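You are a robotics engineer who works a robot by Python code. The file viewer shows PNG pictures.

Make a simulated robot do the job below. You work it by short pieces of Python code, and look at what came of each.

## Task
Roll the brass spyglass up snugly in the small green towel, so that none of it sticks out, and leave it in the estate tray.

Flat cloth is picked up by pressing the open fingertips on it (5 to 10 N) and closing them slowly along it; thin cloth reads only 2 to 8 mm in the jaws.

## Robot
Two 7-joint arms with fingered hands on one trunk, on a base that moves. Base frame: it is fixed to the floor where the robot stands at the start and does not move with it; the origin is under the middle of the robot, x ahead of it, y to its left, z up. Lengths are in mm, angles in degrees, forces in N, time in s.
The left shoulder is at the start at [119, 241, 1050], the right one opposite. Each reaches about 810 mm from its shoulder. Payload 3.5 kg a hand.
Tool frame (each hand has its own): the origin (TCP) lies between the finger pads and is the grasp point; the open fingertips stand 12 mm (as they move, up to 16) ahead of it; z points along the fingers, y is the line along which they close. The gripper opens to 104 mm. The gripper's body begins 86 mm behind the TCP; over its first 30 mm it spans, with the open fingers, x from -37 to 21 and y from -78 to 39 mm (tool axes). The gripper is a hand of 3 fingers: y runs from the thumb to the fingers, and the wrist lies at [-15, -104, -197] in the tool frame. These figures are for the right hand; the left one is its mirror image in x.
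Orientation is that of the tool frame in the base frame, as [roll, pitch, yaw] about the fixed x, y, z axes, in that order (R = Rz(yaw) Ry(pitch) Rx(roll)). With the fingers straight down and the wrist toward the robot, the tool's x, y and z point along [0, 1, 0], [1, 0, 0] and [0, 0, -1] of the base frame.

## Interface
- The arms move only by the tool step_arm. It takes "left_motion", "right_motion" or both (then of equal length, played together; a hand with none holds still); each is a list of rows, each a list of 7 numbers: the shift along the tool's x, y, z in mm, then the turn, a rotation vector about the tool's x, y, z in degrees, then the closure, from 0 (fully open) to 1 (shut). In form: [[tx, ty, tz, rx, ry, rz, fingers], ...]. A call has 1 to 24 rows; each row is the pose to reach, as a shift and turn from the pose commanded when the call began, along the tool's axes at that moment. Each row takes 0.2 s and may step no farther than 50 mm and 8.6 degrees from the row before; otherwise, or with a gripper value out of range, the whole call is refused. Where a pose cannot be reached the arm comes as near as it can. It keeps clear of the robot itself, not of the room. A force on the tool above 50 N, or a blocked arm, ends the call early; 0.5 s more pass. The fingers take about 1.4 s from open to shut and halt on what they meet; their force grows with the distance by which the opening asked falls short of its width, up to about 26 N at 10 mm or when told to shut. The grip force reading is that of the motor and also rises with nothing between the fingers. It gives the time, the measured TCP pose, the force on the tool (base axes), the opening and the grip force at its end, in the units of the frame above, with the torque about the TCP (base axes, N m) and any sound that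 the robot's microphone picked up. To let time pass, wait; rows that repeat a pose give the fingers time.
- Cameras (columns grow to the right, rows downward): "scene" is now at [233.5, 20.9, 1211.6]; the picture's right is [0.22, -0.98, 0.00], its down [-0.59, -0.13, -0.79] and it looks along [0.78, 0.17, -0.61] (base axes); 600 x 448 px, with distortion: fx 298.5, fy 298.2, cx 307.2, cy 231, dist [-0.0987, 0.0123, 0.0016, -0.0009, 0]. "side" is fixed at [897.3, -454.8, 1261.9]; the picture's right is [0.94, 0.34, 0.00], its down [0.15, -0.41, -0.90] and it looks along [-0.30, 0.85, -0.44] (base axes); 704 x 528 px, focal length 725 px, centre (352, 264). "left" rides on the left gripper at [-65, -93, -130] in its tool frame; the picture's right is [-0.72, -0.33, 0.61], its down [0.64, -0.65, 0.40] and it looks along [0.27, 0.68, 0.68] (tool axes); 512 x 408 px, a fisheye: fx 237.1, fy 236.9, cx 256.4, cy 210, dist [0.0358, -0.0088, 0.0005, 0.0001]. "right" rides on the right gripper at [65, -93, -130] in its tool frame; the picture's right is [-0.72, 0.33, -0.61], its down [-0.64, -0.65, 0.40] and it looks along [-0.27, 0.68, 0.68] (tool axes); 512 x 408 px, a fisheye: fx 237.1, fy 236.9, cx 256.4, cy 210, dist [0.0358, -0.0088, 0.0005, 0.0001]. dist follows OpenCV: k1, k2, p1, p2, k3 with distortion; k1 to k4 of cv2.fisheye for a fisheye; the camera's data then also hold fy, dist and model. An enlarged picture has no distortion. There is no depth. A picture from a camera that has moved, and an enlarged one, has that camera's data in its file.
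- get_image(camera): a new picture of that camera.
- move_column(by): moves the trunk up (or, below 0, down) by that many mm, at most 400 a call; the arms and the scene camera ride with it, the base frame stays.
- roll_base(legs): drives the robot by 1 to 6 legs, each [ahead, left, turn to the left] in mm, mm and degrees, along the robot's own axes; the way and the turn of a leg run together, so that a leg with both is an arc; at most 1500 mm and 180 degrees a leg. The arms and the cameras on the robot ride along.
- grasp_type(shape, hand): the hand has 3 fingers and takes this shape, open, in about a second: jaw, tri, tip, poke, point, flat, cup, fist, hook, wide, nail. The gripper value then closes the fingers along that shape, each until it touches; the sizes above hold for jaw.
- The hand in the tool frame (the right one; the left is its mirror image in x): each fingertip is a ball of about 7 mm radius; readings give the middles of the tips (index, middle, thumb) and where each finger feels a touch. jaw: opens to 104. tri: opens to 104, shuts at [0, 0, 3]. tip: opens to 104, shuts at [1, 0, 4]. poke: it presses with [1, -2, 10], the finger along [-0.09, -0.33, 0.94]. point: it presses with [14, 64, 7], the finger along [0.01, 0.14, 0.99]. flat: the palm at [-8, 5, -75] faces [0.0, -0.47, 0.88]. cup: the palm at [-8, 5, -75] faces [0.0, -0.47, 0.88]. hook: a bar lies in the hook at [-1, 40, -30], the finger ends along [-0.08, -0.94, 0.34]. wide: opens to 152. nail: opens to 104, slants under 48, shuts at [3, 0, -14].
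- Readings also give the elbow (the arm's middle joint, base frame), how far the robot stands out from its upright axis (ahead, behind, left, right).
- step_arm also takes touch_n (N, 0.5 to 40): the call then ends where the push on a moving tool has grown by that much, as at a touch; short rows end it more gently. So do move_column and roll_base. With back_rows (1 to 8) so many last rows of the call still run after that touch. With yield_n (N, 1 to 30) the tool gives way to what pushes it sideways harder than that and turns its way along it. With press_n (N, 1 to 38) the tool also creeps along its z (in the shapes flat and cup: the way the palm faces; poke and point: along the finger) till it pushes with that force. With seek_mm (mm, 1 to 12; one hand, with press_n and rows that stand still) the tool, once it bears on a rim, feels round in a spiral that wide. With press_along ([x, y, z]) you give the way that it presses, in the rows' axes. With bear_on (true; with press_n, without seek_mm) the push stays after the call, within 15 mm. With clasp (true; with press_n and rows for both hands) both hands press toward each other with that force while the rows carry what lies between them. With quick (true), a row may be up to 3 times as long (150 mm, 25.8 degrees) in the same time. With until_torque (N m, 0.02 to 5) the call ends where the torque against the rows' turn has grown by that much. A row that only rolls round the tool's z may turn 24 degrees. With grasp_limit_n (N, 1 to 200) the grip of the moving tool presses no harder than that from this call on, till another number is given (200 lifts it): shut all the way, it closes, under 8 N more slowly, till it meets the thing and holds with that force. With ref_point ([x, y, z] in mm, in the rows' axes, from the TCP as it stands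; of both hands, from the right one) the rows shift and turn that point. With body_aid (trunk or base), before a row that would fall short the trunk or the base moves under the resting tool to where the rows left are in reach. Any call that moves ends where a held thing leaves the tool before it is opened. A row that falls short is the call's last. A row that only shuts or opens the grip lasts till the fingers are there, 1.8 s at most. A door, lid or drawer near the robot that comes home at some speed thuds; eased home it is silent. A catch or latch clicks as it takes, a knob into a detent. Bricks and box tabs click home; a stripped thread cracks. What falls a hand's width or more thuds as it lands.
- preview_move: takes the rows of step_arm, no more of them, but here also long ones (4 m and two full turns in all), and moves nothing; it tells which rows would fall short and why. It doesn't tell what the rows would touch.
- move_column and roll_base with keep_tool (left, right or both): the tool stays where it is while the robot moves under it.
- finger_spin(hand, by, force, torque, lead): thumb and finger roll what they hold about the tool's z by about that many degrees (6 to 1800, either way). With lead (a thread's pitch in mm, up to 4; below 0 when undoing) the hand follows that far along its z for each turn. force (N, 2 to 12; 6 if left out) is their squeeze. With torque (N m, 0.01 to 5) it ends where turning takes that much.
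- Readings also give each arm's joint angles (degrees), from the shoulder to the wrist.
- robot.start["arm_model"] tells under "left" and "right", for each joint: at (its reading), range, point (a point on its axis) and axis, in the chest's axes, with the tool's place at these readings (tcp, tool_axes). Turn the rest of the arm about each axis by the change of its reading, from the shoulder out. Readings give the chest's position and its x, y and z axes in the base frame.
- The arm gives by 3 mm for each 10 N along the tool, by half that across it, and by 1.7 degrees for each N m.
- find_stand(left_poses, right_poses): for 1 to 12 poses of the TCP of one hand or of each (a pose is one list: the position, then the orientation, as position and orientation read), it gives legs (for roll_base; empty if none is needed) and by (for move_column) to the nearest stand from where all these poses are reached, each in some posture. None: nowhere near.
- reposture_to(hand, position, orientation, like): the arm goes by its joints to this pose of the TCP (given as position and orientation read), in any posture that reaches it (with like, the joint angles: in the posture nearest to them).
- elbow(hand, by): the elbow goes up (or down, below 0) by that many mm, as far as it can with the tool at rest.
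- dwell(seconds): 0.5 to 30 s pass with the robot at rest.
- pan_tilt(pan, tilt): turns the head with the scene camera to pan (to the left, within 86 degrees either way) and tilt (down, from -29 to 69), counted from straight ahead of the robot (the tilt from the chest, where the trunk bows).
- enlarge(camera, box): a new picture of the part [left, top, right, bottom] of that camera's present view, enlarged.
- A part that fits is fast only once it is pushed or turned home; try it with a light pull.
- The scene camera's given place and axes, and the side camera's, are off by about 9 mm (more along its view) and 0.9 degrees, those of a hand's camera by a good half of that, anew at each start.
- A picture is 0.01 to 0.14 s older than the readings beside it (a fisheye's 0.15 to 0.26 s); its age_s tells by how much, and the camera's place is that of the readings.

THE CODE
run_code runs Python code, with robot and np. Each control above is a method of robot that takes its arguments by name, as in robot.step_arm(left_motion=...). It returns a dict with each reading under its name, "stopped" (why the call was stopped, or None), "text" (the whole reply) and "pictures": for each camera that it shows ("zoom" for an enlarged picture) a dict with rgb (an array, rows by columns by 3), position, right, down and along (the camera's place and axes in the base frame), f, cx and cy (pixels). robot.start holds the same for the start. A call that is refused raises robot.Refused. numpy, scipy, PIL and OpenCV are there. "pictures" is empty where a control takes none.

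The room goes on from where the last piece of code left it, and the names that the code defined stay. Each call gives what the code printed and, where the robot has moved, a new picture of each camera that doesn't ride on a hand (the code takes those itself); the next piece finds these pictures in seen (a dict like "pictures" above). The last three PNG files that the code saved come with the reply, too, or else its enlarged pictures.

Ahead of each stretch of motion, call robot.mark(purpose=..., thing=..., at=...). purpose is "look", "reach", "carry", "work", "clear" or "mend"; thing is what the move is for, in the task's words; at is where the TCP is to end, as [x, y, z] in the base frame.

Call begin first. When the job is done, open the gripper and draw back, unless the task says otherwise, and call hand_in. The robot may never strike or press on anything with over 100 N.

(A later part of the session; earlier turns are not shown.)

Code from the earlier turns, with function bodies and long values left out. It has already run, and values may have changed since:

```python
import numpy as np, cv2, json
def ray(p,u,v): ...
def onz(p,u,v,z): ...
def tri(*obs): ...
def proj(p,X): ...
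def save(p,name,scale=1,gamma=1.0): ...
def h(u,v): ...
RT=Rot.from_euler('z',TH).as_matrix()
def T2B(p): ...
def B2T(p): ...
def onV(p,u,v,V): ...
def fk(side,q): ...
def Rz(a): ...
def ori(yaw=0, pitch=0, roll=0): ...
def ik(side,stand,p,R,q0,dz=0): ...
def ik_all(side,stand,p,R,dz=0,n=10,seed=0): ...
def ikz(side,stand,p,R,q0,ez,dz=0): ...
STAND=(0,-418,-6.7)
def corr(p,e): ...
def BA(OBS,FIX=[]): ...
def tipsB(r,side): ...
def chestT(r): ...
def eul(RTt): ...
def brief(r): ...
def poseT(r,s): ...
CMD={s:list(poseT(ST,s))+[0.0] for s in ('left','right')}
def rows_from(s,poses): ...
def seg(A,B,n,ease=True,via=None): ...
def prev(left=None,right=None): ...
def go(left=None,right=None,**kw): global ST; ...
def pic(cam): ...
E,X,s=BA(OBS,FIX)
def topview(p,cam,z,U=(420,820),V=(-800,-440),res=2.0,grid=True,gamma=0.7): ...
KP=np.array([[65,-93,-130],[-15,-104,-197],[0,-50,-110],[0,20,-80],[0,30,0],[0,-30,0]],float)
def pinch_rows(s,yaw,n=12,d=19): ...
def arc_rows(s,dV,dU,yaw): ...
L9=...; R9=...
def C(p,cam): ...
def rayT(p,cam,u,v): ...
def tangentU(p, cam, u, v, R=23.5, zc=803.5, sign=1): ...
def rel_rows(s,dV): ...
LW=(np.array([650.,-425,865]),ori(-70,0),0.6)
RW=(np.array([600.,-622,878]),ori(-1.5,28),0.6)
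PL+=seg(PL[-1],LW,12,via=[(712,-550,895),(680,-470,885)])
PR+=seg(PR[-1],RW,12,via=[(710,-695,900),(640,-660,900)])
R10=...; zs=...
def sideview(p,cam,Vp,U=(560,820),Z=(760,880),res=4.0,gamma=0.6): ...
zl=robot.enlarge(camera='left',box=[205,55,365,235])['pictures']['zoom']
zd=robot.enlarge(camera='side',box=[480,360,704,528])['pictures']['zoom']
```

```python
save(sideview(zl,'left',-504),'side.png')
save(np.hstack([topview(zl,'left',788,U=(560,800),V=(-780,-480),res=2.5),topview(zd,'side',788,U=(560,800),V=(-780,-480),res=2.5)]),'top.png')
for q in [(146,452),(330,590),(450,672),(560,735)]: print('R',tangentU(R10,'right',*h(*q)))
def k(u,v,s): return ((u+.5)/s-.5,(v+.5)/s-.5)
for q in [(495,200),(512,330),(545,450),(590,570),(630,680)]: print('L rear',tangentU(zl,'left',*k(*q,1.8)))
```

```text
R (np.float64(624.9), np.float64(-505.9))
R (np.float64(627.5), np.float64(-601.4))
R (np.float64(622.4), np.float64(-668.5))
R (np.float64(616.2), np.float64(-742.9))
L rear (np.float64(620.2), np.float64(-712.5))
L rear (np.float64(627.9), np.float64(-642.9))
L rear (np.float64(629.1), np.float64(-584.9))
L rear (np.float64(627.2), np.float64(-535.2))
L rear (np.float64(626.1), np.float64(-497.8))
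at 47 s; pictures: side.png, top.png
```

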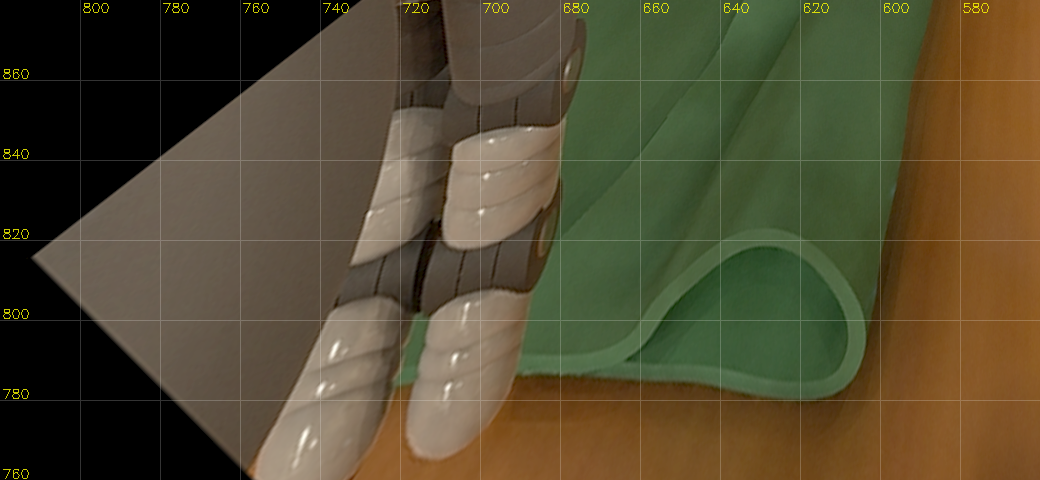

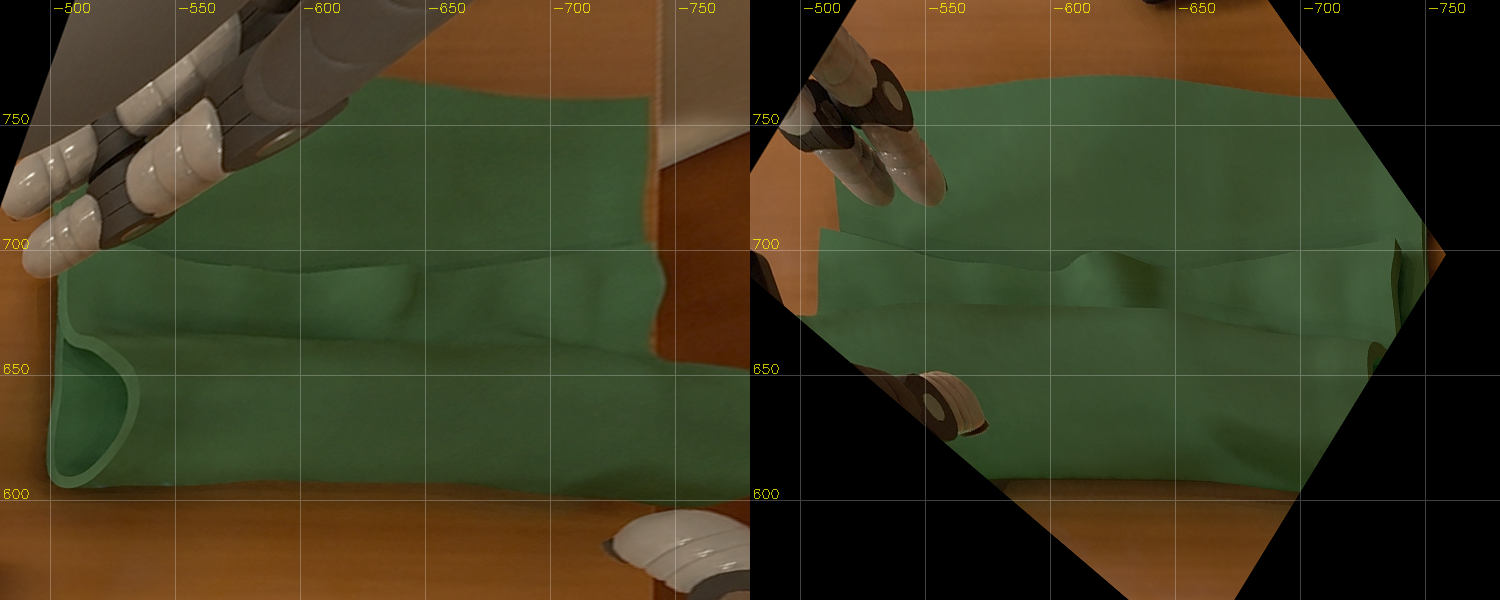

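```python
robot.mark(purpose='reach',thing='spyglass under the towel flap',at=T2B((600,-624,765)).round().tolist())
r=robot.grasp_type(shape='flat',hand='right');ST=r;brief(r)
CMD['right'][2]=0.0
print((tipsB(r,'right')@RT).round(1))
L11=pic('left');R11=pic('right');SD11=pic('side')
zd=robot.enlarge(camera='side',box=[380,240,704,483])['pictures']['zoom']
save(L11,'l.png',2,0.7);save(R11,'r.png',2,0.7);save(zd,'zd.png',1.3,0.6)
```

```text
t 47.9 stopped: None
left pos [ 650.4 -423.4  862.6] yaw,pitch,roll -69.7 -0.3 0.1 F [-0.7  0.2  0.6] open 40.1 grip 0.0 elbow [ 441. -120. 1016.] q [ 98.  26. -73.  73.  90. -66. -20.]
    tips [[-6.1, 27.9, 4.1], [11.0, 27.8, 4.2], [0.1, -28.6, 2.3]] {}
right pos [ 601.7 -620.   873.3] yaw,pitch,roll -1.3 27.7 -0.2 F [0.  0.4 0.8] open 95.7 grip 0.2 elbow [ 297. -885.  979.] q [ 89.  43. -80. 121.  16. -76.  77.]
    tips [[10.8, 92.4, -19.8], [-10.8, 99.5, -12.0], [46.9, 52.9, -45.1]] {}
{'stops so far': 1}
[[ 674.5 -610.7  933.7]
 [ 683.9 -632.5  930.2]
 [ 628.6 -573.5  937.7]]
at 48 s; pictures: scene, side, l.png, r.png, zd.png
```

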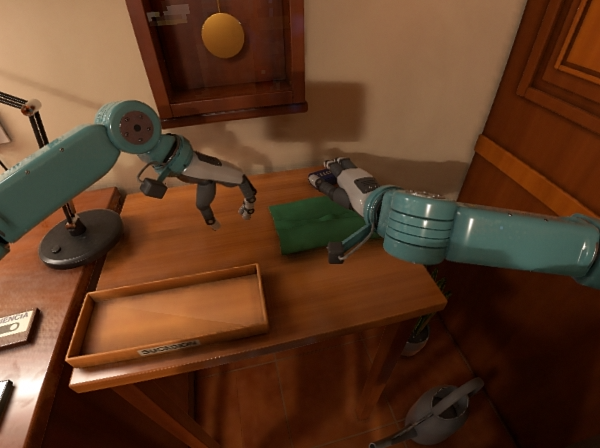

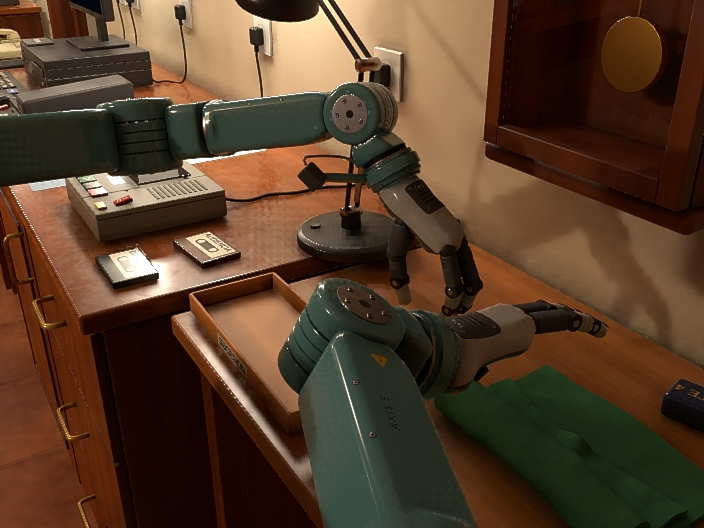

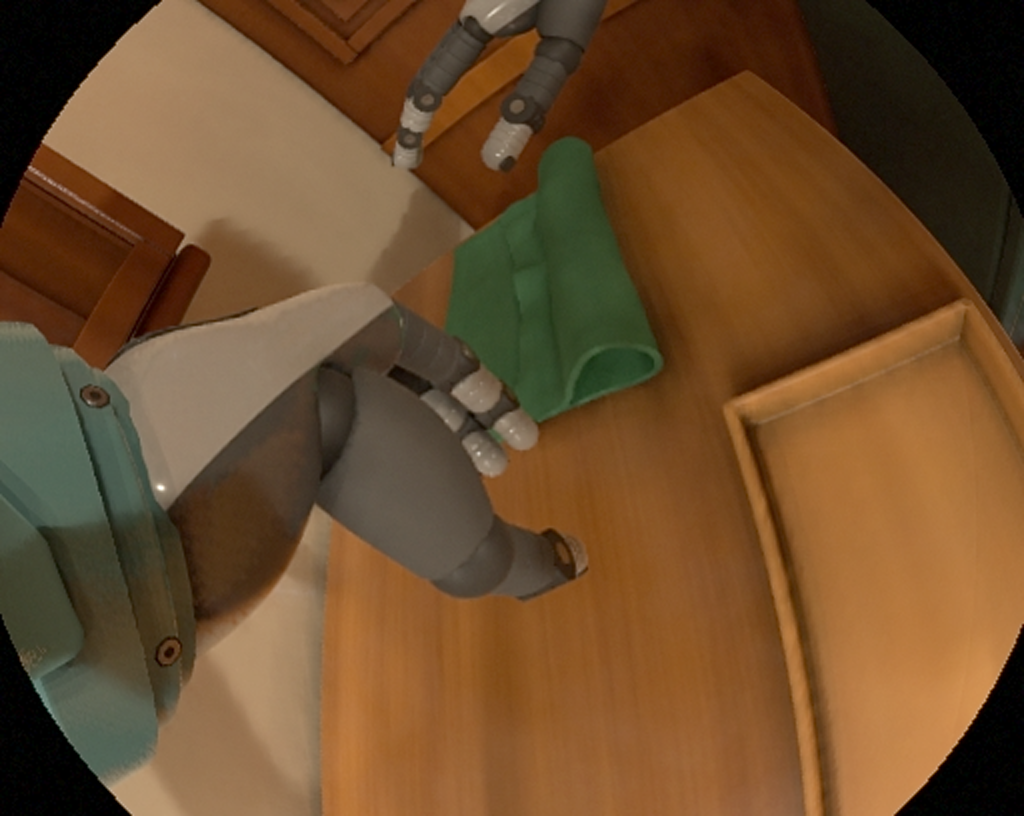

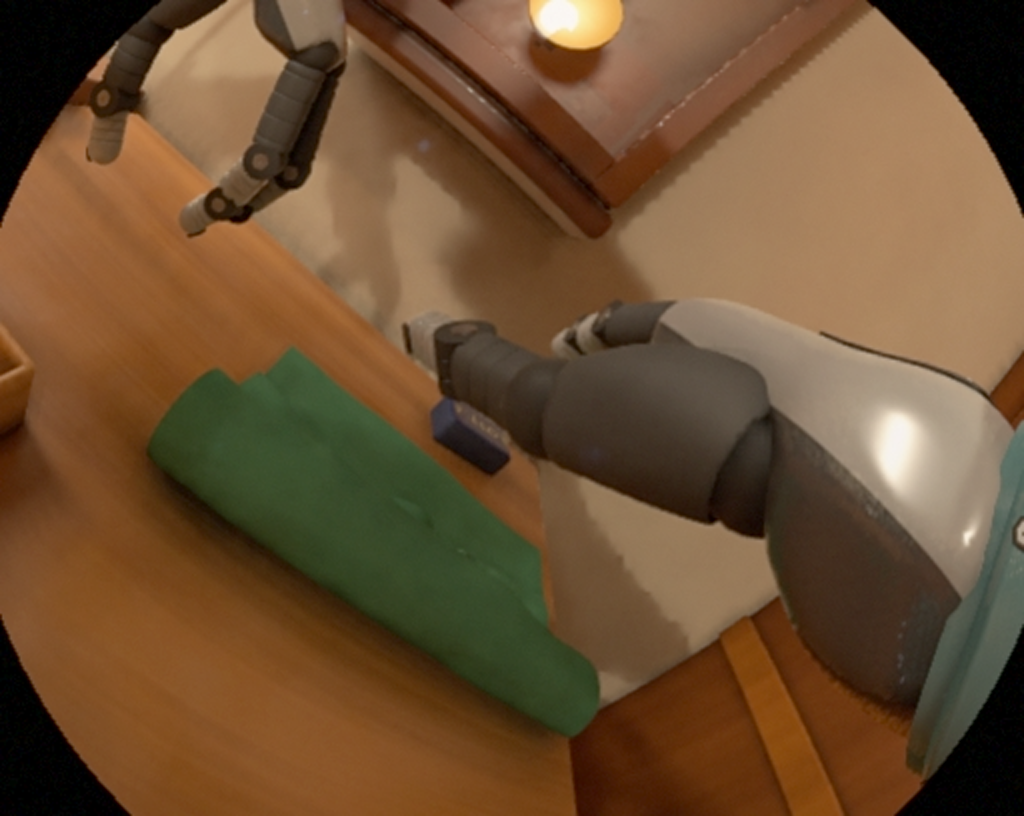

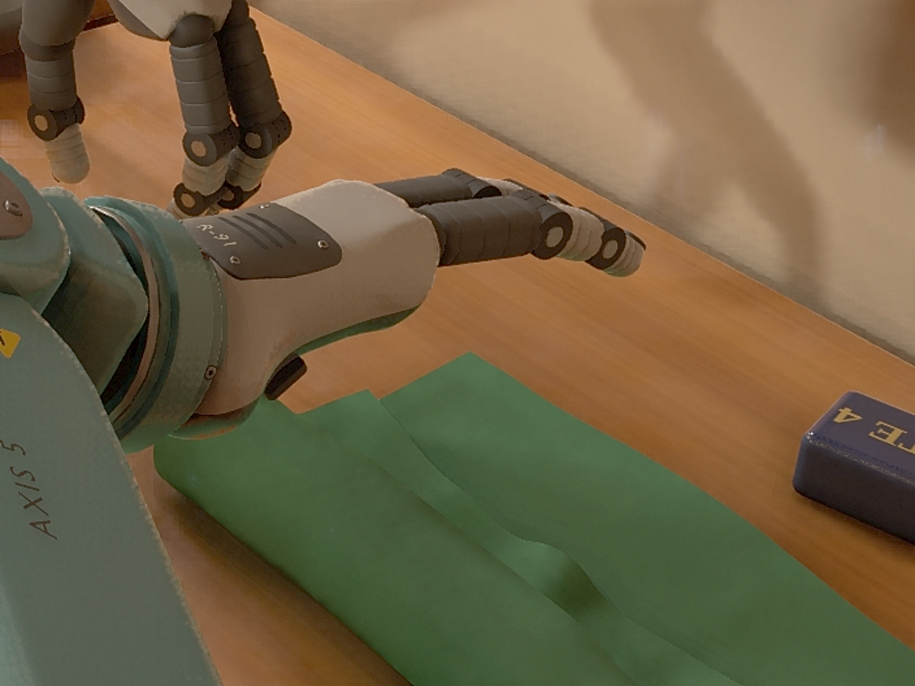

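```python
def onVT(p,cam,u,v,V):
    o,d=rayT(p,cam,u,v);return o+d*(V-o[1])/d[1]
pT,RTool=poseT(ST,'right')
for n,q,V in [('tip',(626,260),-632.5),('DIP',(612,248),-640),('PIP',(555,234),-640),('prox base',(436,238),-634),('prox under',(440,266),-641),('palm under',(400,328),-635),('palm under2',(320,350),-635),('flange low',(150,450),-645),('flange top',(110,200),-625)]:
    P_=onVT(zd,'side',*k(*q,1.3),V);print(n,P_.round(),(P_-pT).round())
save(sideview(zd,'side',-632.5,U=(440,720),Z=(880,1020),res=4.0),'side.png')
save(sideview(L11,'left',-611,U=(440,720),Z=(860,1020),res=4.0),'side2.png')
```

```text
tip [ 687. -632.  920.] [ 85. -12.  46.]
DIP [ 669. -640.  934.] [ 68. -20.  60.]
PIP [ 642. -640.  947.] [ 40. -20.  74.]
prox base [ 598. -634.  956.] [ -3. -14.  83.]
prox under [ 594. -641.  952.] [ -8. -21.  79.]
palm under [ 587. -635.  930.] [-14. -15.  57.]
palm under2 [ 556. -635.  933.] [-45. -15.  60.]
flange low [ 489. -645.  931.] [-113.  -25.   58.]
flange top [ 487. -625.  998.] [-114.   -5.  125.]
at 48 s; pictures: side.png, side2.png
```

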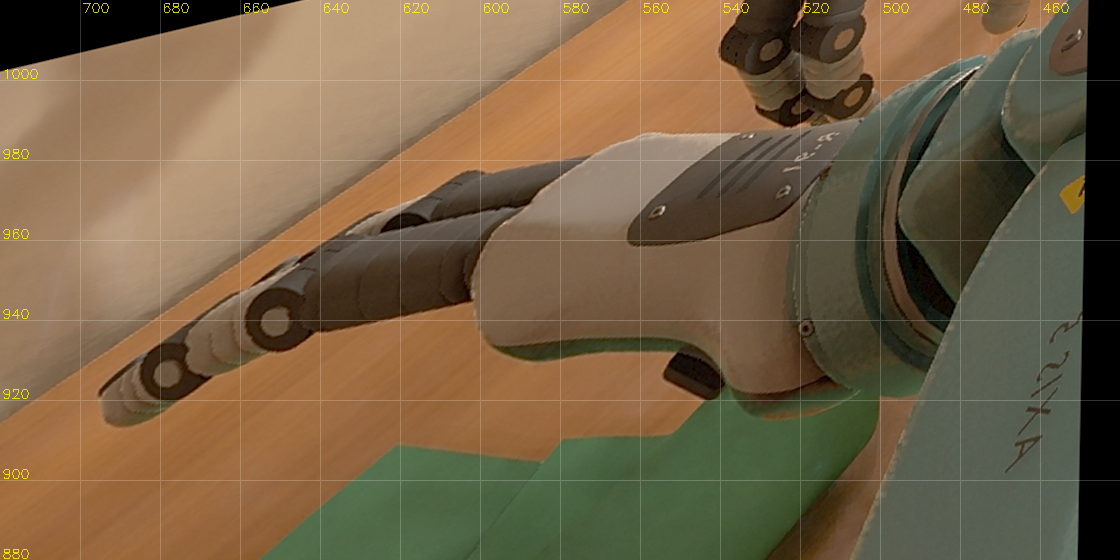

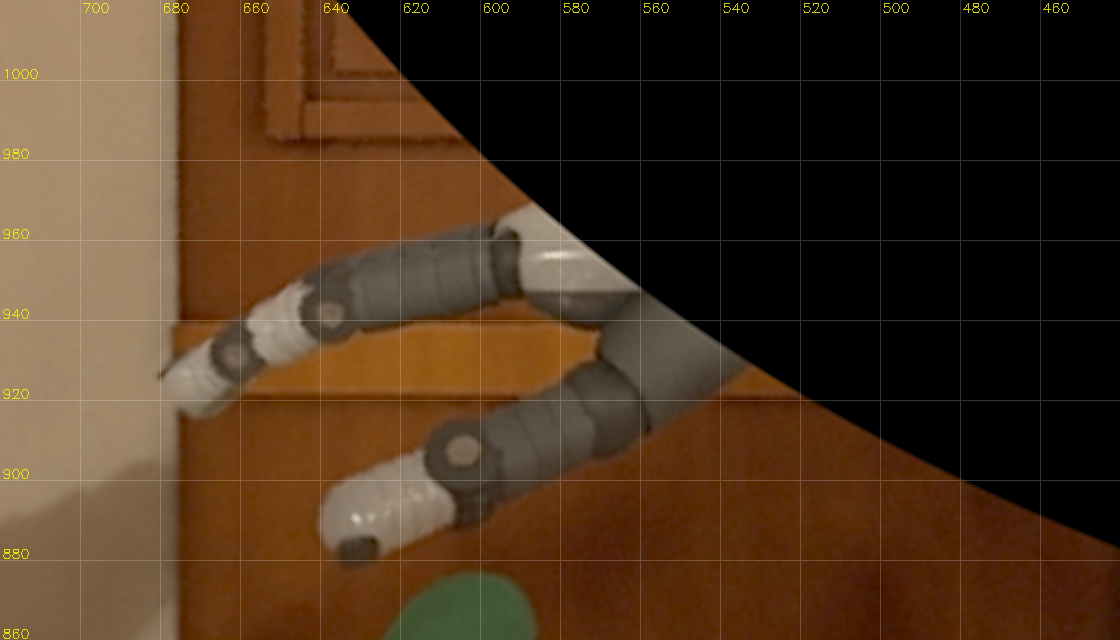

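```python
Rm=ori(0,27.7)
def tl_(u,v,z): return Rm.T@np.array([u,v,z],float)
CH=[([(82.2,-11,56.9),(69,-11,63.5),(44,-11,76),(-5,-11,86)],[7,7.5,8.5,9]),
    ([(72.8,11,60.4),(60,11,67),(36,10,77.5),(-8,9,87)],[7,7.5,8.5,9]),
    ([(27,47,64.4),(3,42,68),(-25,34,70),(-60,15,72)],[7.5,9,10,14]),
    ([(-22,-8,80),(-60,-8,82)],[12,14])]
PTS=[];RAD=[];WHO=[]
for j,(ch,rr) in enumerate(CH):
    for i in range(len(ch)-1):
        for t in np.linspace(0,1,25):
            PTS.append(tl_(*(np.array(ch[i])*(1-t)+np.array(ch[i+1])*t)));RAD.append(rr[i]*(1-t)+rr[i+1]*t);WHO.append(j)
PTS=np.array(PTS);RAD=np.array(RAD);WHO=np.array(WHO)
def locus(R,Rr):
    Q=PTS@R.T;us=np.arange(100,-45,-0.5)
    d2=(RAD+Rr)[None]**2-(us[:,None]-Q[None,:,0])**2
    z=np.where(d2>0,Q[None,:,2]-np.sqrt(np.maximum(d2,0)),1e3)
    j=z.argmin(1);zc=z.min(1);ok=zc<500
    us,zc,j=us[ok],zc[ok],j[ok]
    s=np.r_[0,np.cumsum(np.hypot(np.diff(us),np.diff(zc)))]
    ang=np.degrees(np.arctan2(Q[j,0]-us,Q[j,2]-zc))
    return s,us,zc,ang,WHO[j],Q[j,1]
for pit,rol in [(34,0),(34,8),(34,14)]:
    R=ori(0,pit,rol);s_,us,zc,ang,who,vv=locus(R,23.5)
    print(pit,rol,'flange low rel',(R@tl_(-113,-15,48)).round(),'cam',(R@[65,-93,-130]).round())
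    print('  '.join(f'[s{s_[i]:.0f} u{us[i]:.0f} z{zc[i]:.0f} a{ang[i]:.0f} w{who[i]} v{vv[i]:.0f}]' for i in range(0,len(us),14)))
```

```text
34 0 flange low rel [-118.  -15.   35.] cam [-150.   65.   56.]
[s0 u100 z47 a-54 w0 v-11]  [s10 u93 z41 a-35 w0 v-11]  [s18 u86 z37 a-20 w0 v-11]  [s25 u79 z35 a-7 w0 v-11]  [s32 u72 z35 a7 w0 v-11]  [s39 u65 z37 a19 w0 v-11]  [s46 u58 z39 a15 w1 v11]  [s54 u51 z41 a20 w1 v11]  [s61 u44 z43 a19 w1 v11]  [s69 u37 z41 a-34 w2 v47]  [s77 u30 z38 a-19 w2 v47]  [s84 u23 z36 a-6 w2 v47]  [s91 u16 z36 a-0 w2 v46]  [s98 u9 z36 a-1 w2 v45]  [s105 u2 z36 a-1 w2 v43]  [s112 u-5 z35 a-5 w2 v41]  [s119 u-12 z35 a-5 w2 v39]  [s126 u-19 z34 a-5 w2 v37]  [s133 u-26 z34 a-5 w2 v35]  [s140 u-33 z33 a-9 w2 v31]  [s148 u-40 z32 a-9 w2 v27]
34 8 flange low rel [-118.  -20.   33.] cam [-150.   57.   64.]
[s0 u100 z45 a-54 w0 v-20]  [s10 u93 z38 a-35 w0 v-20]  [s18 u86 z35 a-20 w0 v-20]  [s25 u79 z33 a-7 w0 v-20]  [s32 u72 z33 a7 w0 v-20]  [s39 u65 z35 a18 w0 v-20]  [s47 u58 z37 a18 w0 v-20]  [s54 u51 z39 a18 w0 v-21]  [s61 u44 z42 a19 w0 v-21]  [s69 u37 z44 a17 w0 v-22]  [s76 u30 z44 a-19 w2 v37]  [s83 u23 z42 a-6 w2 v37]  [s90 u16 z42 a-2 w2 v36]  [s97 u9 z41 a-2 w2 v35]  [s104 u2 z41 a-3 w2 v33]  [s111 u-5 z40 a-7 w2 v31]  [s118 u-12 z40 a-7 w2 v29]  [s125 u-19 z39 a-7 w2 v27]  [s132 u-26 z38 a-7 w2 v25]  [s140 u-33 z36 a-14 w2 v20]  [s147 u-40 z35 a-14 w2 v16]
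34 14 flange low rel [-118.  -23.   31.] cam [-150.   50.   70.]
[s0 u100 z43 a-54 w0 v-27]  [s10 u93 z36 a-35 w0 v-27]  [s18 u86 z32 a-20 w0 v-27]  [s25 u79 z31 a-7 w0 v-27]  [s32 u72 z31 a7 w0 v-27]  [s39 u65 z32 a18 w0 v-27]  [s47 u58 z35 a18 w0 v-27]  [s54 u51 z37 a18 w0 v-28]  [s61 u44 z39 a19 w0 v-28]  [s69 u37 z41 a17 w0 v-29]  [s76 u30 z43 a18 w0 v-30]  [s83 u23 z44 a4 w0 v-30]  [s90 u16 z45 a5 w0 v-30]  [s97 u9 z44 a-4 w2 v27]  [s104 u2 z44 a-4 w2 v25]  [s111 u-5 z43 a-7 w2 v23]  [s118 u-12 z42 a-7 w2 v21]  [s126 u-19 z39 a-19 w3 v-26]  [s133 u-26 z38 a-8 w3 v-26]  [s140 u-33 z37 a-6 w3 v-26]  [s147 u-40 z36 a-16 w2 v8]
at 48 s; pictures: none, as the robot has not moved
```

```python
RF=ori(-1.0,31,13)
LOC=locus(RF,23.5)
print('  '.join(f'[s{LOC[0][i]:.0f} u{LOC[1][i]:.0f} z{LOC[2][i]:.0f} a{LOC[3][i]:.0f} w{LOC[4][i]} v{LOC[5][i]:.0f}]' for i in range(0,len(LOC[1]),14)))
def loc(s,L=None):
    L=L or LOC
    return np.array([np.interp(s,L[0],L[1]),0,np.interp(s,L[0],L[2])])
sA=66
p_on=np.array([628.,-617,802.5])-loc(sA);print(p_on)
P=seg(CMD['right'],(p_on+[0,0,7],RF,0.0),9)
back=[(np.array([628.-d,-617,802.5])-loc(sA-d),RF,0.0) for d in np.linspace(3,39,12)]
if prev(right=P+back):
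    r=go(right=P)
    if not r['stopped']:
        c0=CMD['right']
        r=go(right=[(c0[0]-[0,0,3],RF,0.0)]+[(c0[0]-[0,0,4],RF,0.0)]*4,press_n=4)
    L12=pic('left');R12=pic('right')
    zl=robot.enlarge(camera='left',box=[215,55,395,235])['pictures']['zoom']
    save(zl,'zl.png',1.8,0.7);save(R12,'r.png',2,0.7)
```

```text
[s0 u100 z36 a-45 w0 v-26]  [s9 u93 z31 a-29 w0 v-26]  [s16 u86 z28 a-15 w0 v-26]  [s23 u79 z27 a-1 w0 v-26]  [s30 u72 z28 a12 w0 v-26]  [s38 u65 z30 a21 w0 v-26]  [s45 u58 z33 a20 w0 v-27]  [s53 u51 z35 a20 w0 v-27]  [s60 u44 z38 a21 w0 v-28]  [s68 u37 z41 a20 w0 v-28]  [s75 u30 z43 a9 w0 v-29]  [s82 u23 z44 a-0 w2 v30]  [s89 u16 z44 a-1 w2 v29]  [s96 u9 z43 a-1 w2 v27]  [s103 u2 z43 a-1 w2 v26]  [s110 u-5 z43 a-4 w2 v24]  [s117 u-12 z42 a-4 w2 v22]  [s125 u-19 z40 a-13 w3 v-25]  [s132 u-26 z39 a-4 w3 v-25]  [s139 u-33 z39 a-3 w3 v-25]  [s146 u-40 z37 a-13 w2 v9]
[ 589.34401537 -617.          762.62277525]
every row is in reach
right fingertips at the last pose, as now bent (base frame): [[849.0, 62.0, 837.0], [871.0, 57.0, 828.0], [793.0, 48.0, 846.0]]
t 50.5 stopped: stopped in row 7 (right hand): the arm was blocked (upper arm on something outside); the commanded pose is now the measured one
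left pos [ 650.1 -423.4  863. ] yaw,pitch,roll -69.9 -0.3 0.2 F [-0.1 -0.5  0.3] open 40.1 grip 0.1 elbow [ 441. -120. 1016.] q [ 98.  26. -73.  73.  90. -66. -20.]
    tips [[-6.1, 27.9, 4.1], [11.0, 27.8, 4.2], [0.1, -28.6, 2.3]] {}
right pos [ 600.5 -617.   815.6] yaw,pitch,roll -1.1 29.8 8.2 F [-0.4 -0.3  0.5] open 95.7 grip 0.1 elbow [ 273. -888.  939.] q [ 78.  45. -81. 119.   3. -66.  88.]
    tips [[10.4, 96.2, -24.0], [-10.7, 106.4, -19.7], [41.2, 56.5, -47.7]] {}
{'the right upper arm leant on something, up to 34 N': '', 'hardest press of base, trunk or arm so far': '34 N', 'stops so far': 2, 'stopped in row 7 (right hand)': 'the arm was blocked (upper arm on something outside); the commanded pose is now the measured one'}
at 51 s; hardest press of base, trunk or arm so far: 34 N; pictures: scene, side, zl.png, r.png
```

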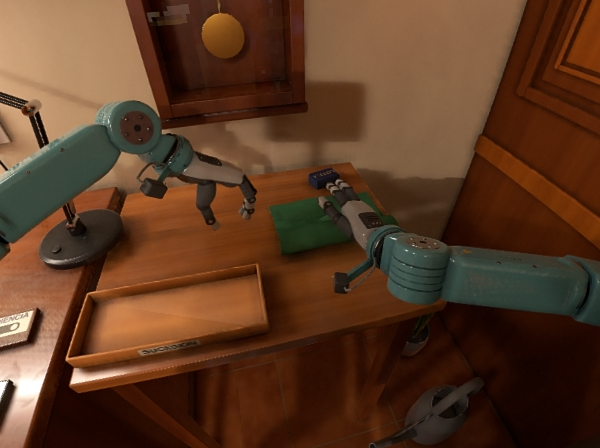

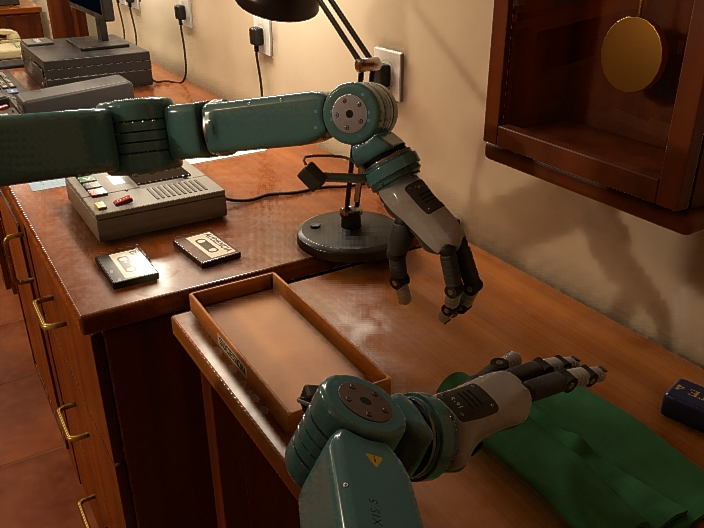

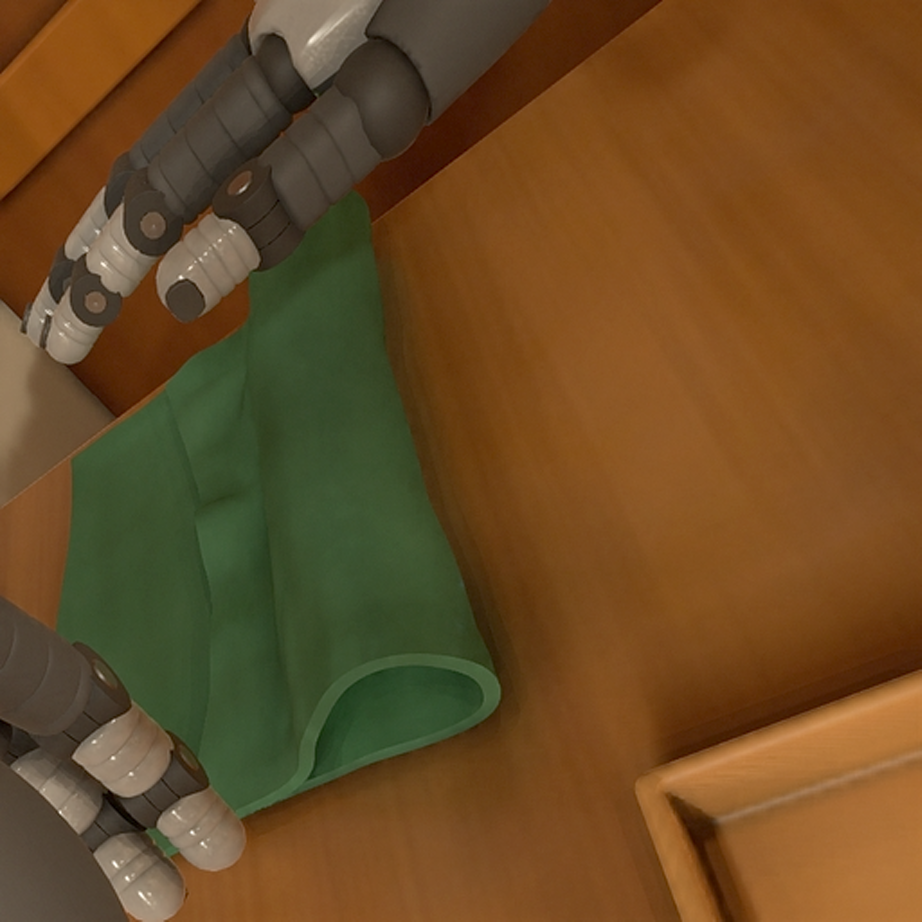

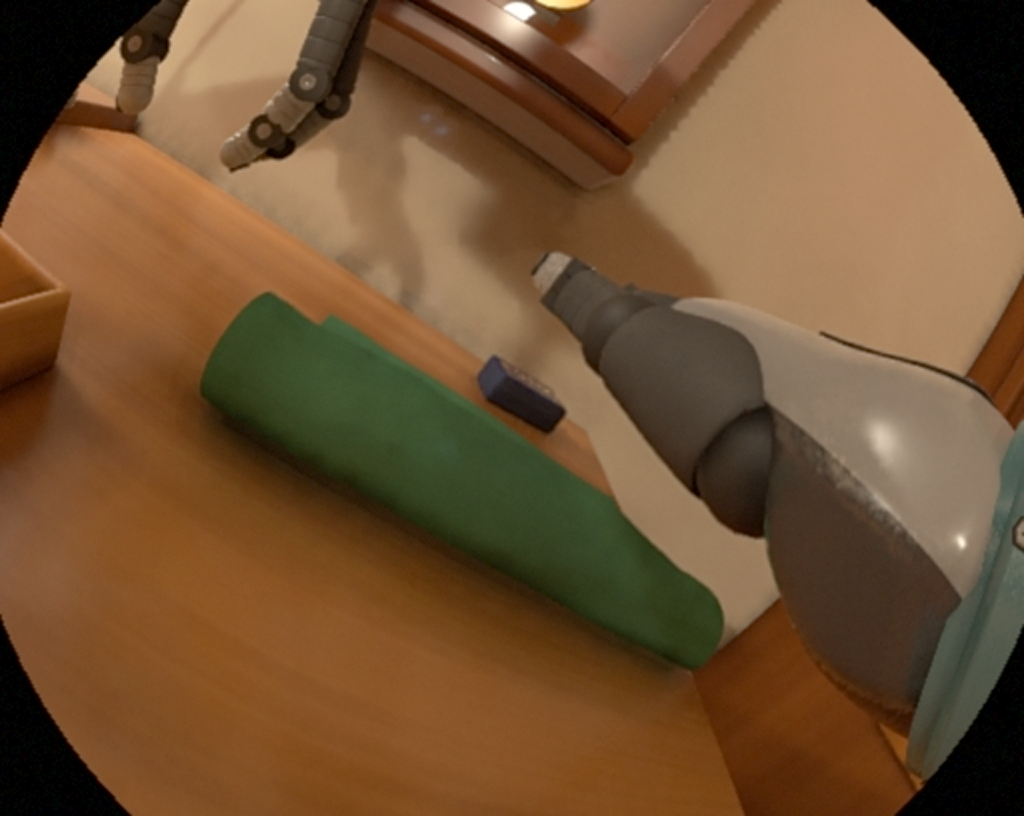

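```python
def safe_clear(q,r=None):
    r=r or ST
    Rc,pc=chestT(r);_,_,pts=fk('right',q)
    sh=Rc@pts[1]+pc;el=Rc@pts[3]+pc;wr=Rc@pts[5]+pc
    Q=np.vstack([np.linspace(sh,el,30),np.linspace(el,wr,30)])
    lo=np.array([-420,-1250,0]);hi=np.array([178,-743,912])
    return np.linalg.norm(np.maximum(0,np.maximum(lo-Q,Q-hi)),axis=1).min().round()
print(ST['text'])
q=np.array(ST['right_joint angles']);print('now',safe_clear(q))
for ez in (1000,1040,1070,1100):
    for p in [(600,-617,815),(590,-617,755),(505,-617,765),(560,-617,760),(760,-617,755)]:
        qq,e,el=ikz('right',STAND,p,RF,q,ez);print(ez,p,qq.round(),round(e,1),el.round(),safe_clear(qq))
```

```text
t: 50.5
left_position: [738.2, 238.8, 863.0]
left_orientation: [-179.7, -0.2, 71.1]
left_force: [0.3, -0.4, 0.3]
left_torque: [0.01, -0.02, 0.0]
left_opening: 40.1
left_grip_force: 0.1
left_shape: jaw
left_fingertips: [[-6.1, 27.9, 4.1], [11.0, 27.8, 4.2], [0.1, -28.6, 2.3]]
left_joint angles: [97.8, 25.9, -72.7, 73.1, 90.2, -65.7, -19.5]
left_elbow: [370.7, 267.6, 1016.0]
right_position: [857.4, 78.4, 815.6]
right_orientation: [150.2, -8.2, 139.9]
right_force: [0.0, -0.5, 0.5]
right_torque: [0.01, 0.01, -0.01]
right_opening: 95.7
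right_grip_force: 0.1
right_shape: flat
right_fingertips: [[10.4, 96.2, -24.0], [-10.7, 106.4, -19.7], [41.2, 56.5, -47.7]]
right_joint angles: [78.1, 44.7, -80.7, 118.9, 2.9, -65.7, 87.8]
right_elbow: [861.6, -346.9, 939.1]
right joints allow a turn about the tool's z of: [70.0, -340.0]
the right upper arm leant on something, up to 34 N
trunk travel left (down, up): [-148.0, 606.0]
robot x, y, heading: [324.3, -263.2, 44.3]
stands out: [716.0, 240.0, 421.0, 498.0]
chest position: [396.4, -196.3, 1054.0]
chest axes: [[0.6877, 0.6698, -0.2801], [-0.6977, 0.7164, 0.0001], [0.2007, 0.1954, 0.96]]
head pan, tilt: [-8.0, 42.1]
hardest press of base, trunk or arm so far: 34 N
stops so far: 2
stopped in row 7 (right hand): the arm was blocked (upper arm on something outside); the commanded pose is now the measured one
now 73.0
1000 (600, -617, 815) [  95.   47. -103.  119.   -0.  -62.  109.] 0.0 [ 286. -894. 1000.] 109.0
1000 (590, -617, 755) [  97.   42. -118.  115.  -11.  -62.  124.] 0.0 [ 302. -879. 1000.] 111.0
1000 (505, -617, 765) [  97.   48. -123.  133.  -17.  -75.  124.] 0.0 [ 277. -902. 1000.] 108.0
1000 (560, -617, 760) [  97.   45. -119.  122.  -13.  -67.  123.] 0.0 [ 291. -889. 1000.] 110.0
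1000 (760, -617, 755) [  99.   21. -117.   68.   -1.  -33.  126.] 0.0 [ 363. -788. 1000.] 119.0
1040 (600, -617, 815) [ 107.   44. -117.  119.   -1.  -62.  120.] 0.0 [ 301. -886. 1040.] 131.0
1040 (590, -617, 755) [ 108.   36. -132.  115.  -10.  -64.  136.] 0.0 [ 325. -859. 1040.] 132.0
1040 (505, -617, 765) [ 109.   41. -138.  133.  -15.  -79.  135.] 0.0 [ 307. -880. 1040.] 132.0
1040 (560, -617, 760) [ 108.   39. -133.  122.  -12.  -69.  135.] 0.0 [ 316. -870. 1040.] 132.0
1040 (760, -617, 755) [ 108.   15. -138.   68.   -3.  -34.  148.] 0.0 [ 378. -761. 1040.] 138.0
1070 (600, -617, 815) [ 115.   40. -127.  119.   -1.  -62.  128.] 0.0 [ 313. -873. 1070.] 142.0
1070 (590, -617, 755) [ 115.   30. -142.  115.   -9.  -66.  146.] 0.0 [ 342. -835. 1070.] 143.0
1070 (505, -617, 765) [ 116.   34. -147.  133.  -14.  -81.  145.] 0.0 [ 329. -854. 1070.] 141.0
1070 (560, -617, 760) [ 115.   33. -143.  122.  -11.  -71.  145.] 0.0 [ 335. -846. 1070.] 143.0
1070 (760, -617, 755) [ 112.   10. -147.   68.   -3.  -34.  159.] 0.0 [ 384. -742. 1055.] 145.0
1100 (600, -617, 815) [ 122.   35. -136.  119.   -1.  -62.  137.] 0.0 [ 324. -855. 1100.] 150.0
1100 (590, -617, 755) [ 118.   26. -147.  115.   -9.  -67.  152.] 0.0 [ 350. -819. 1085.] 148.0
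1100 (505, -617, 765) [ 116.   34. -147.  133.  -14.  -81.  145.] 0.0 [ 330. -852. 1071.] 141.0
1100 (560, -617, 760) [ 118.   29. -147.  122.  -10.  -72.  150.] 0.0 [ 343. -832. 1084.] 148.0
1100 (760, -617, 755) [ 112.   10. -147.   68.   -3.  -34.  159.] 0.0 [ 384. -742. 1055.] 145.0
at 51 s; hardest press of base, trunk or arm so far: 34 N; pictures: none, as the robot has not moved
```

```python
robot.mark(purpose='mend',thing='right elbow clear of the safe',at=np.round(ST['right_position']).tolist())
r=robot.elbow(hand='right',by=140);ST=r;brief(r);print(safe_clear(np.array(r['right_joint angles'])))
CMD['right']=list(poseT(r,'right'))+[0.0]
print((tipsB(r,'right')@RT).round(1))
L13=pic('left')
zl=robot.enlarge(camera='left',box=[200,20,380,200])['pictures']['zoom']
save(sideview(zl,'left',-615,U=(540,740),Z=(790,940),res=5.0),'side2.png')
```

```text
t 52.2 stopped: None
left pos [ 650.4 -423.4  862.3] yaw,pitch,roll -69.7 -0.3 0.1 F [ 0.6 -0.7 -0.6] open 40.1 grip 0.2 elbow [ 440. -125. 1015.] q [ 98.  26. -73.  73.  90. -66. -20.]
    tips [[-6.1, 27.9, 4.1], [11.0, 27.8, 4.2], [0.1, -28.6, 2.3]] {}
right pos [ 600.4 -617.2  815.1] yaw,pitch,roll -1.4 29.8 8.2 F [-0.1  0.7 -0.4] open 95.7 grip 0.1 elbow [ 319. -868. 1082.] q [ 116.   37. -128.  119.    4.  -64.  124.]
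    tips [[10.4, 96.2, -24.0], [-10.7, 106.4, -19.7], [41.2, 56.5, -47.7]] {}
{'hardest press of base, trunk or arm so far': '34 N', 'stops so far': 2}
146.0
[[ 672.  -618.4  884.5]
 [ 682.4 -639.8  882.8]
 [ 626.5 -586.9  889.7]]
at 52 s; hardest press of base, trunk or arm so far: 34 N; pictures: scene, side, side2.png
```

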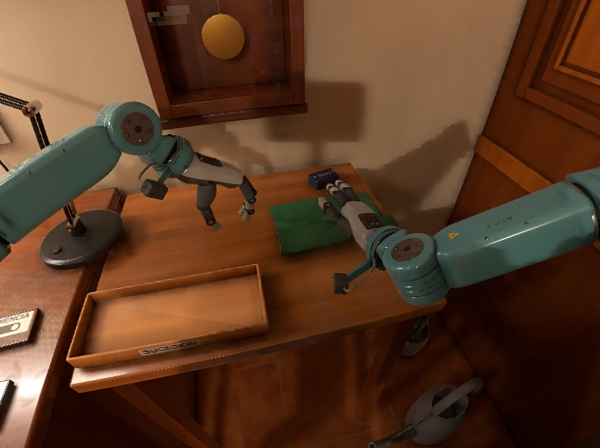

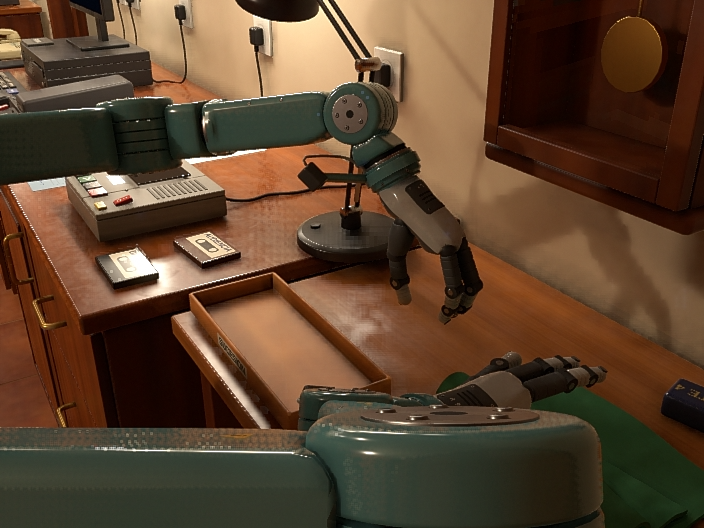

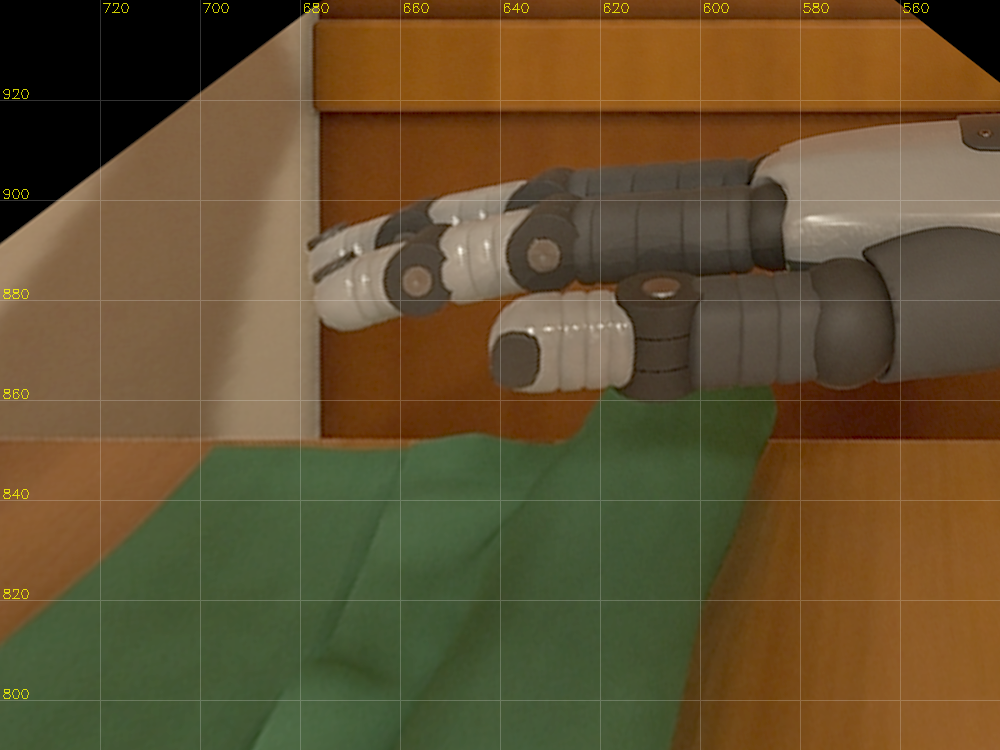

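```python
Rm=ori(0,29.8,8.2)
CH=[([(82,-22.6,67.7),(66.5,-23,72),(40,-23,77),(-8,-23,80)],[7,7.5,8.5,9]),
    ([(71.6,-1.2,69.4),(56.6,-1.5,73),(30.6,-2,78),(-15,-3,81)],[7,7.5,8.5,9]),
    ([(26,30.3,74.6),(3,26,73),(-30,17,70.5),(-55,6,69)],[7.5,8.5,10,13]),
    ([(-25,-18,78),(-60,-18,78)],[12,14])]
PTS=[];RAD=[];WHO=[]
for j,(ch,rr) in enumerate(CH):
    for i in range(len(ch)-1):
        for t in np.linspace(0,1,25):
            PTS.append(tl_(*(np.array(ch[i])*(1-t)+np.array(ch[i+1])*t)));RAD.append(rr[i]*(1-t)+rr[i+1]*t);WHO.append(j)
PTS=np.array(PTS);RAD=np.array(RAD);WHO=np.array(WHO)
RF=ori(-1.2,30,8.5);LOC=locus(RF,23.5)
print('  '.join(f'[s{LOC[0][i]:.0f} u{LOC[1][i]:.0f} z{LOC[2][i]:.0f} a{LOC[3][i]:.0f} w{LOC[4][i]} v{LOC[5][i]:.0f}]' for i in range(0,len(LOC[1]),14)))
sA=64
p_on=np.array([628.,-615,802.5])-loc(sA);print(p_on)
P=seg(CMD['right'],(p_on+[0,0,6],RF,0.0),6)
robot.mark(purpose='reach',thing='spyglass under the towel flap',at=T2B(p_on).round().tolist())
r=go(right=P);print(safe_clear(np.array(r['right_joint angles'])))
if not r['stopped'] and safe_clear(np.array(r['right_joint angles']))>105:
    c0=CMD['right']
    r=go(right=[(c0[0]-[0,0,2],RF,0.0)]+[(c0[0]-[0,0,3],RF,0.0)]*4,press_n=4)
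R12=pic('right')
zl=robot.enlarge(camera='left',box=[215,55,395,235])['pictures']['zoom']
save(zl,'zl.png',1.8,0.7);save(R12,'r.png',2,0.7)
```

```text
[s0 u100 z44 a-38 w0 v-25]  [s8 u93 z40 a-23 w0 v-25]  [s15 u86 z38 a-9 w0 v-25]  [s22 u79 z37 a4 w0 v-25]  [s30 u72 z39 a14 w0 v-25]  [s37 u65 z40 a12 w1 v-3]  [s44 u58 z41 a11 w1 v-3]  [s51 u51 z43 a11 w1 v-3]  [s58 u44 z44 a9 w1 v-3]  [s65 u37 z45 a9 w1 v-3]  [s72 u30 z44 a-7 w2 v29]  [s79 u23 z43 a-6 w2 v28]  [s86 u16 z42 a-7 w2 v27]  [s93 u9 z42 a-7 w2 v26]  [s100 u2 z41 a-8 w2 v24]  [s107 u-5 z40 a-7 w2 v22]  [s115 u-12 z39 a-7 w2 v21]  [s122 u-19 z38 a-7 w2 v19]  [s129 u-26 z37 a-10 w2 v16]  [s136 u-33 z36 a-11 w2 v13]  [s143 u-40 z35 a-11 w2 v10]
[ 589.90703224 -615.          757.93114421]
t 53.7 stopped: None
left pos [ 650.3 -423.4  862.7] yaw,pitch,roll -69.8 -0.3 0.2 F [0.9 0.8 0.5] open 40.1 grip 0.0 elbow [ 437. -122. 1017.] q [ 98.  26. -73.  73.  90. -66. -20.]
    tips [[-6.1, 27.9, 4.1], [11.0, 27.8, 4.2], [0.1, -28.6, 2.3]] {}
right pos [ 589.7 -615.3  764. ] yaw,pitch,roll -1.2 29.7 8.2 F [ 0.  -0.6 -0.6] open 95.7 grip 0.1 elbow [ 319. -868. 1026.] q [ 104.   38. -123.  116.   -4.  -66.  122.]
    tips [[10.4, 96.2, -24.0], [-10.7, 106.4, -19.7], [41.2, 56.5, -47.7]] {}
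{'hardest press of base, trunk or arm so far': '34 N', 'stops so far': 2}
126.0
t 55.2 stopped: None
left pos [ 650.1 -423.4  862.6] yaw,pitch,roll -69.7 -0.3 0.1 F [-0.6  0.8 -0.1] open 40.1 grip 0.2 elbow [ 437. -122. 1017.] q [ 98.  26. -73.  73.  90. -66. -20.]
    tips [[-6.1, 27.9, 4.1], [11.0, 27.8, 4.2], [0.1, -28.6, 2.3]] {'left_mean force': [-0.14, 0.0, 0.12]}
right pos [ 590.8 -614.   755.5] yaw,pitch,roll -1.2 30.1 8.2 F [-0.8 -0.9  2.4] open 95.7 grip 0.1 elbow [ 318. -868. 1017.] q [ 103.   38. -123.  115.   -6.  -66.  123.]
    tips [[12.4, 96.5, -24.9], [-10.7, 106.4, -19.7], [41.2, 56.5, -47.7]] {'right_mean force': [0.38, -0.27, 2.28]}
{'hardest press of base, trunk or arm so far': '34 N', 'stops so far': 2}
at 55 s; hardest press of base, trunk or arm so far: 34 N; pictures: scene, side, zl.png, r.png
```

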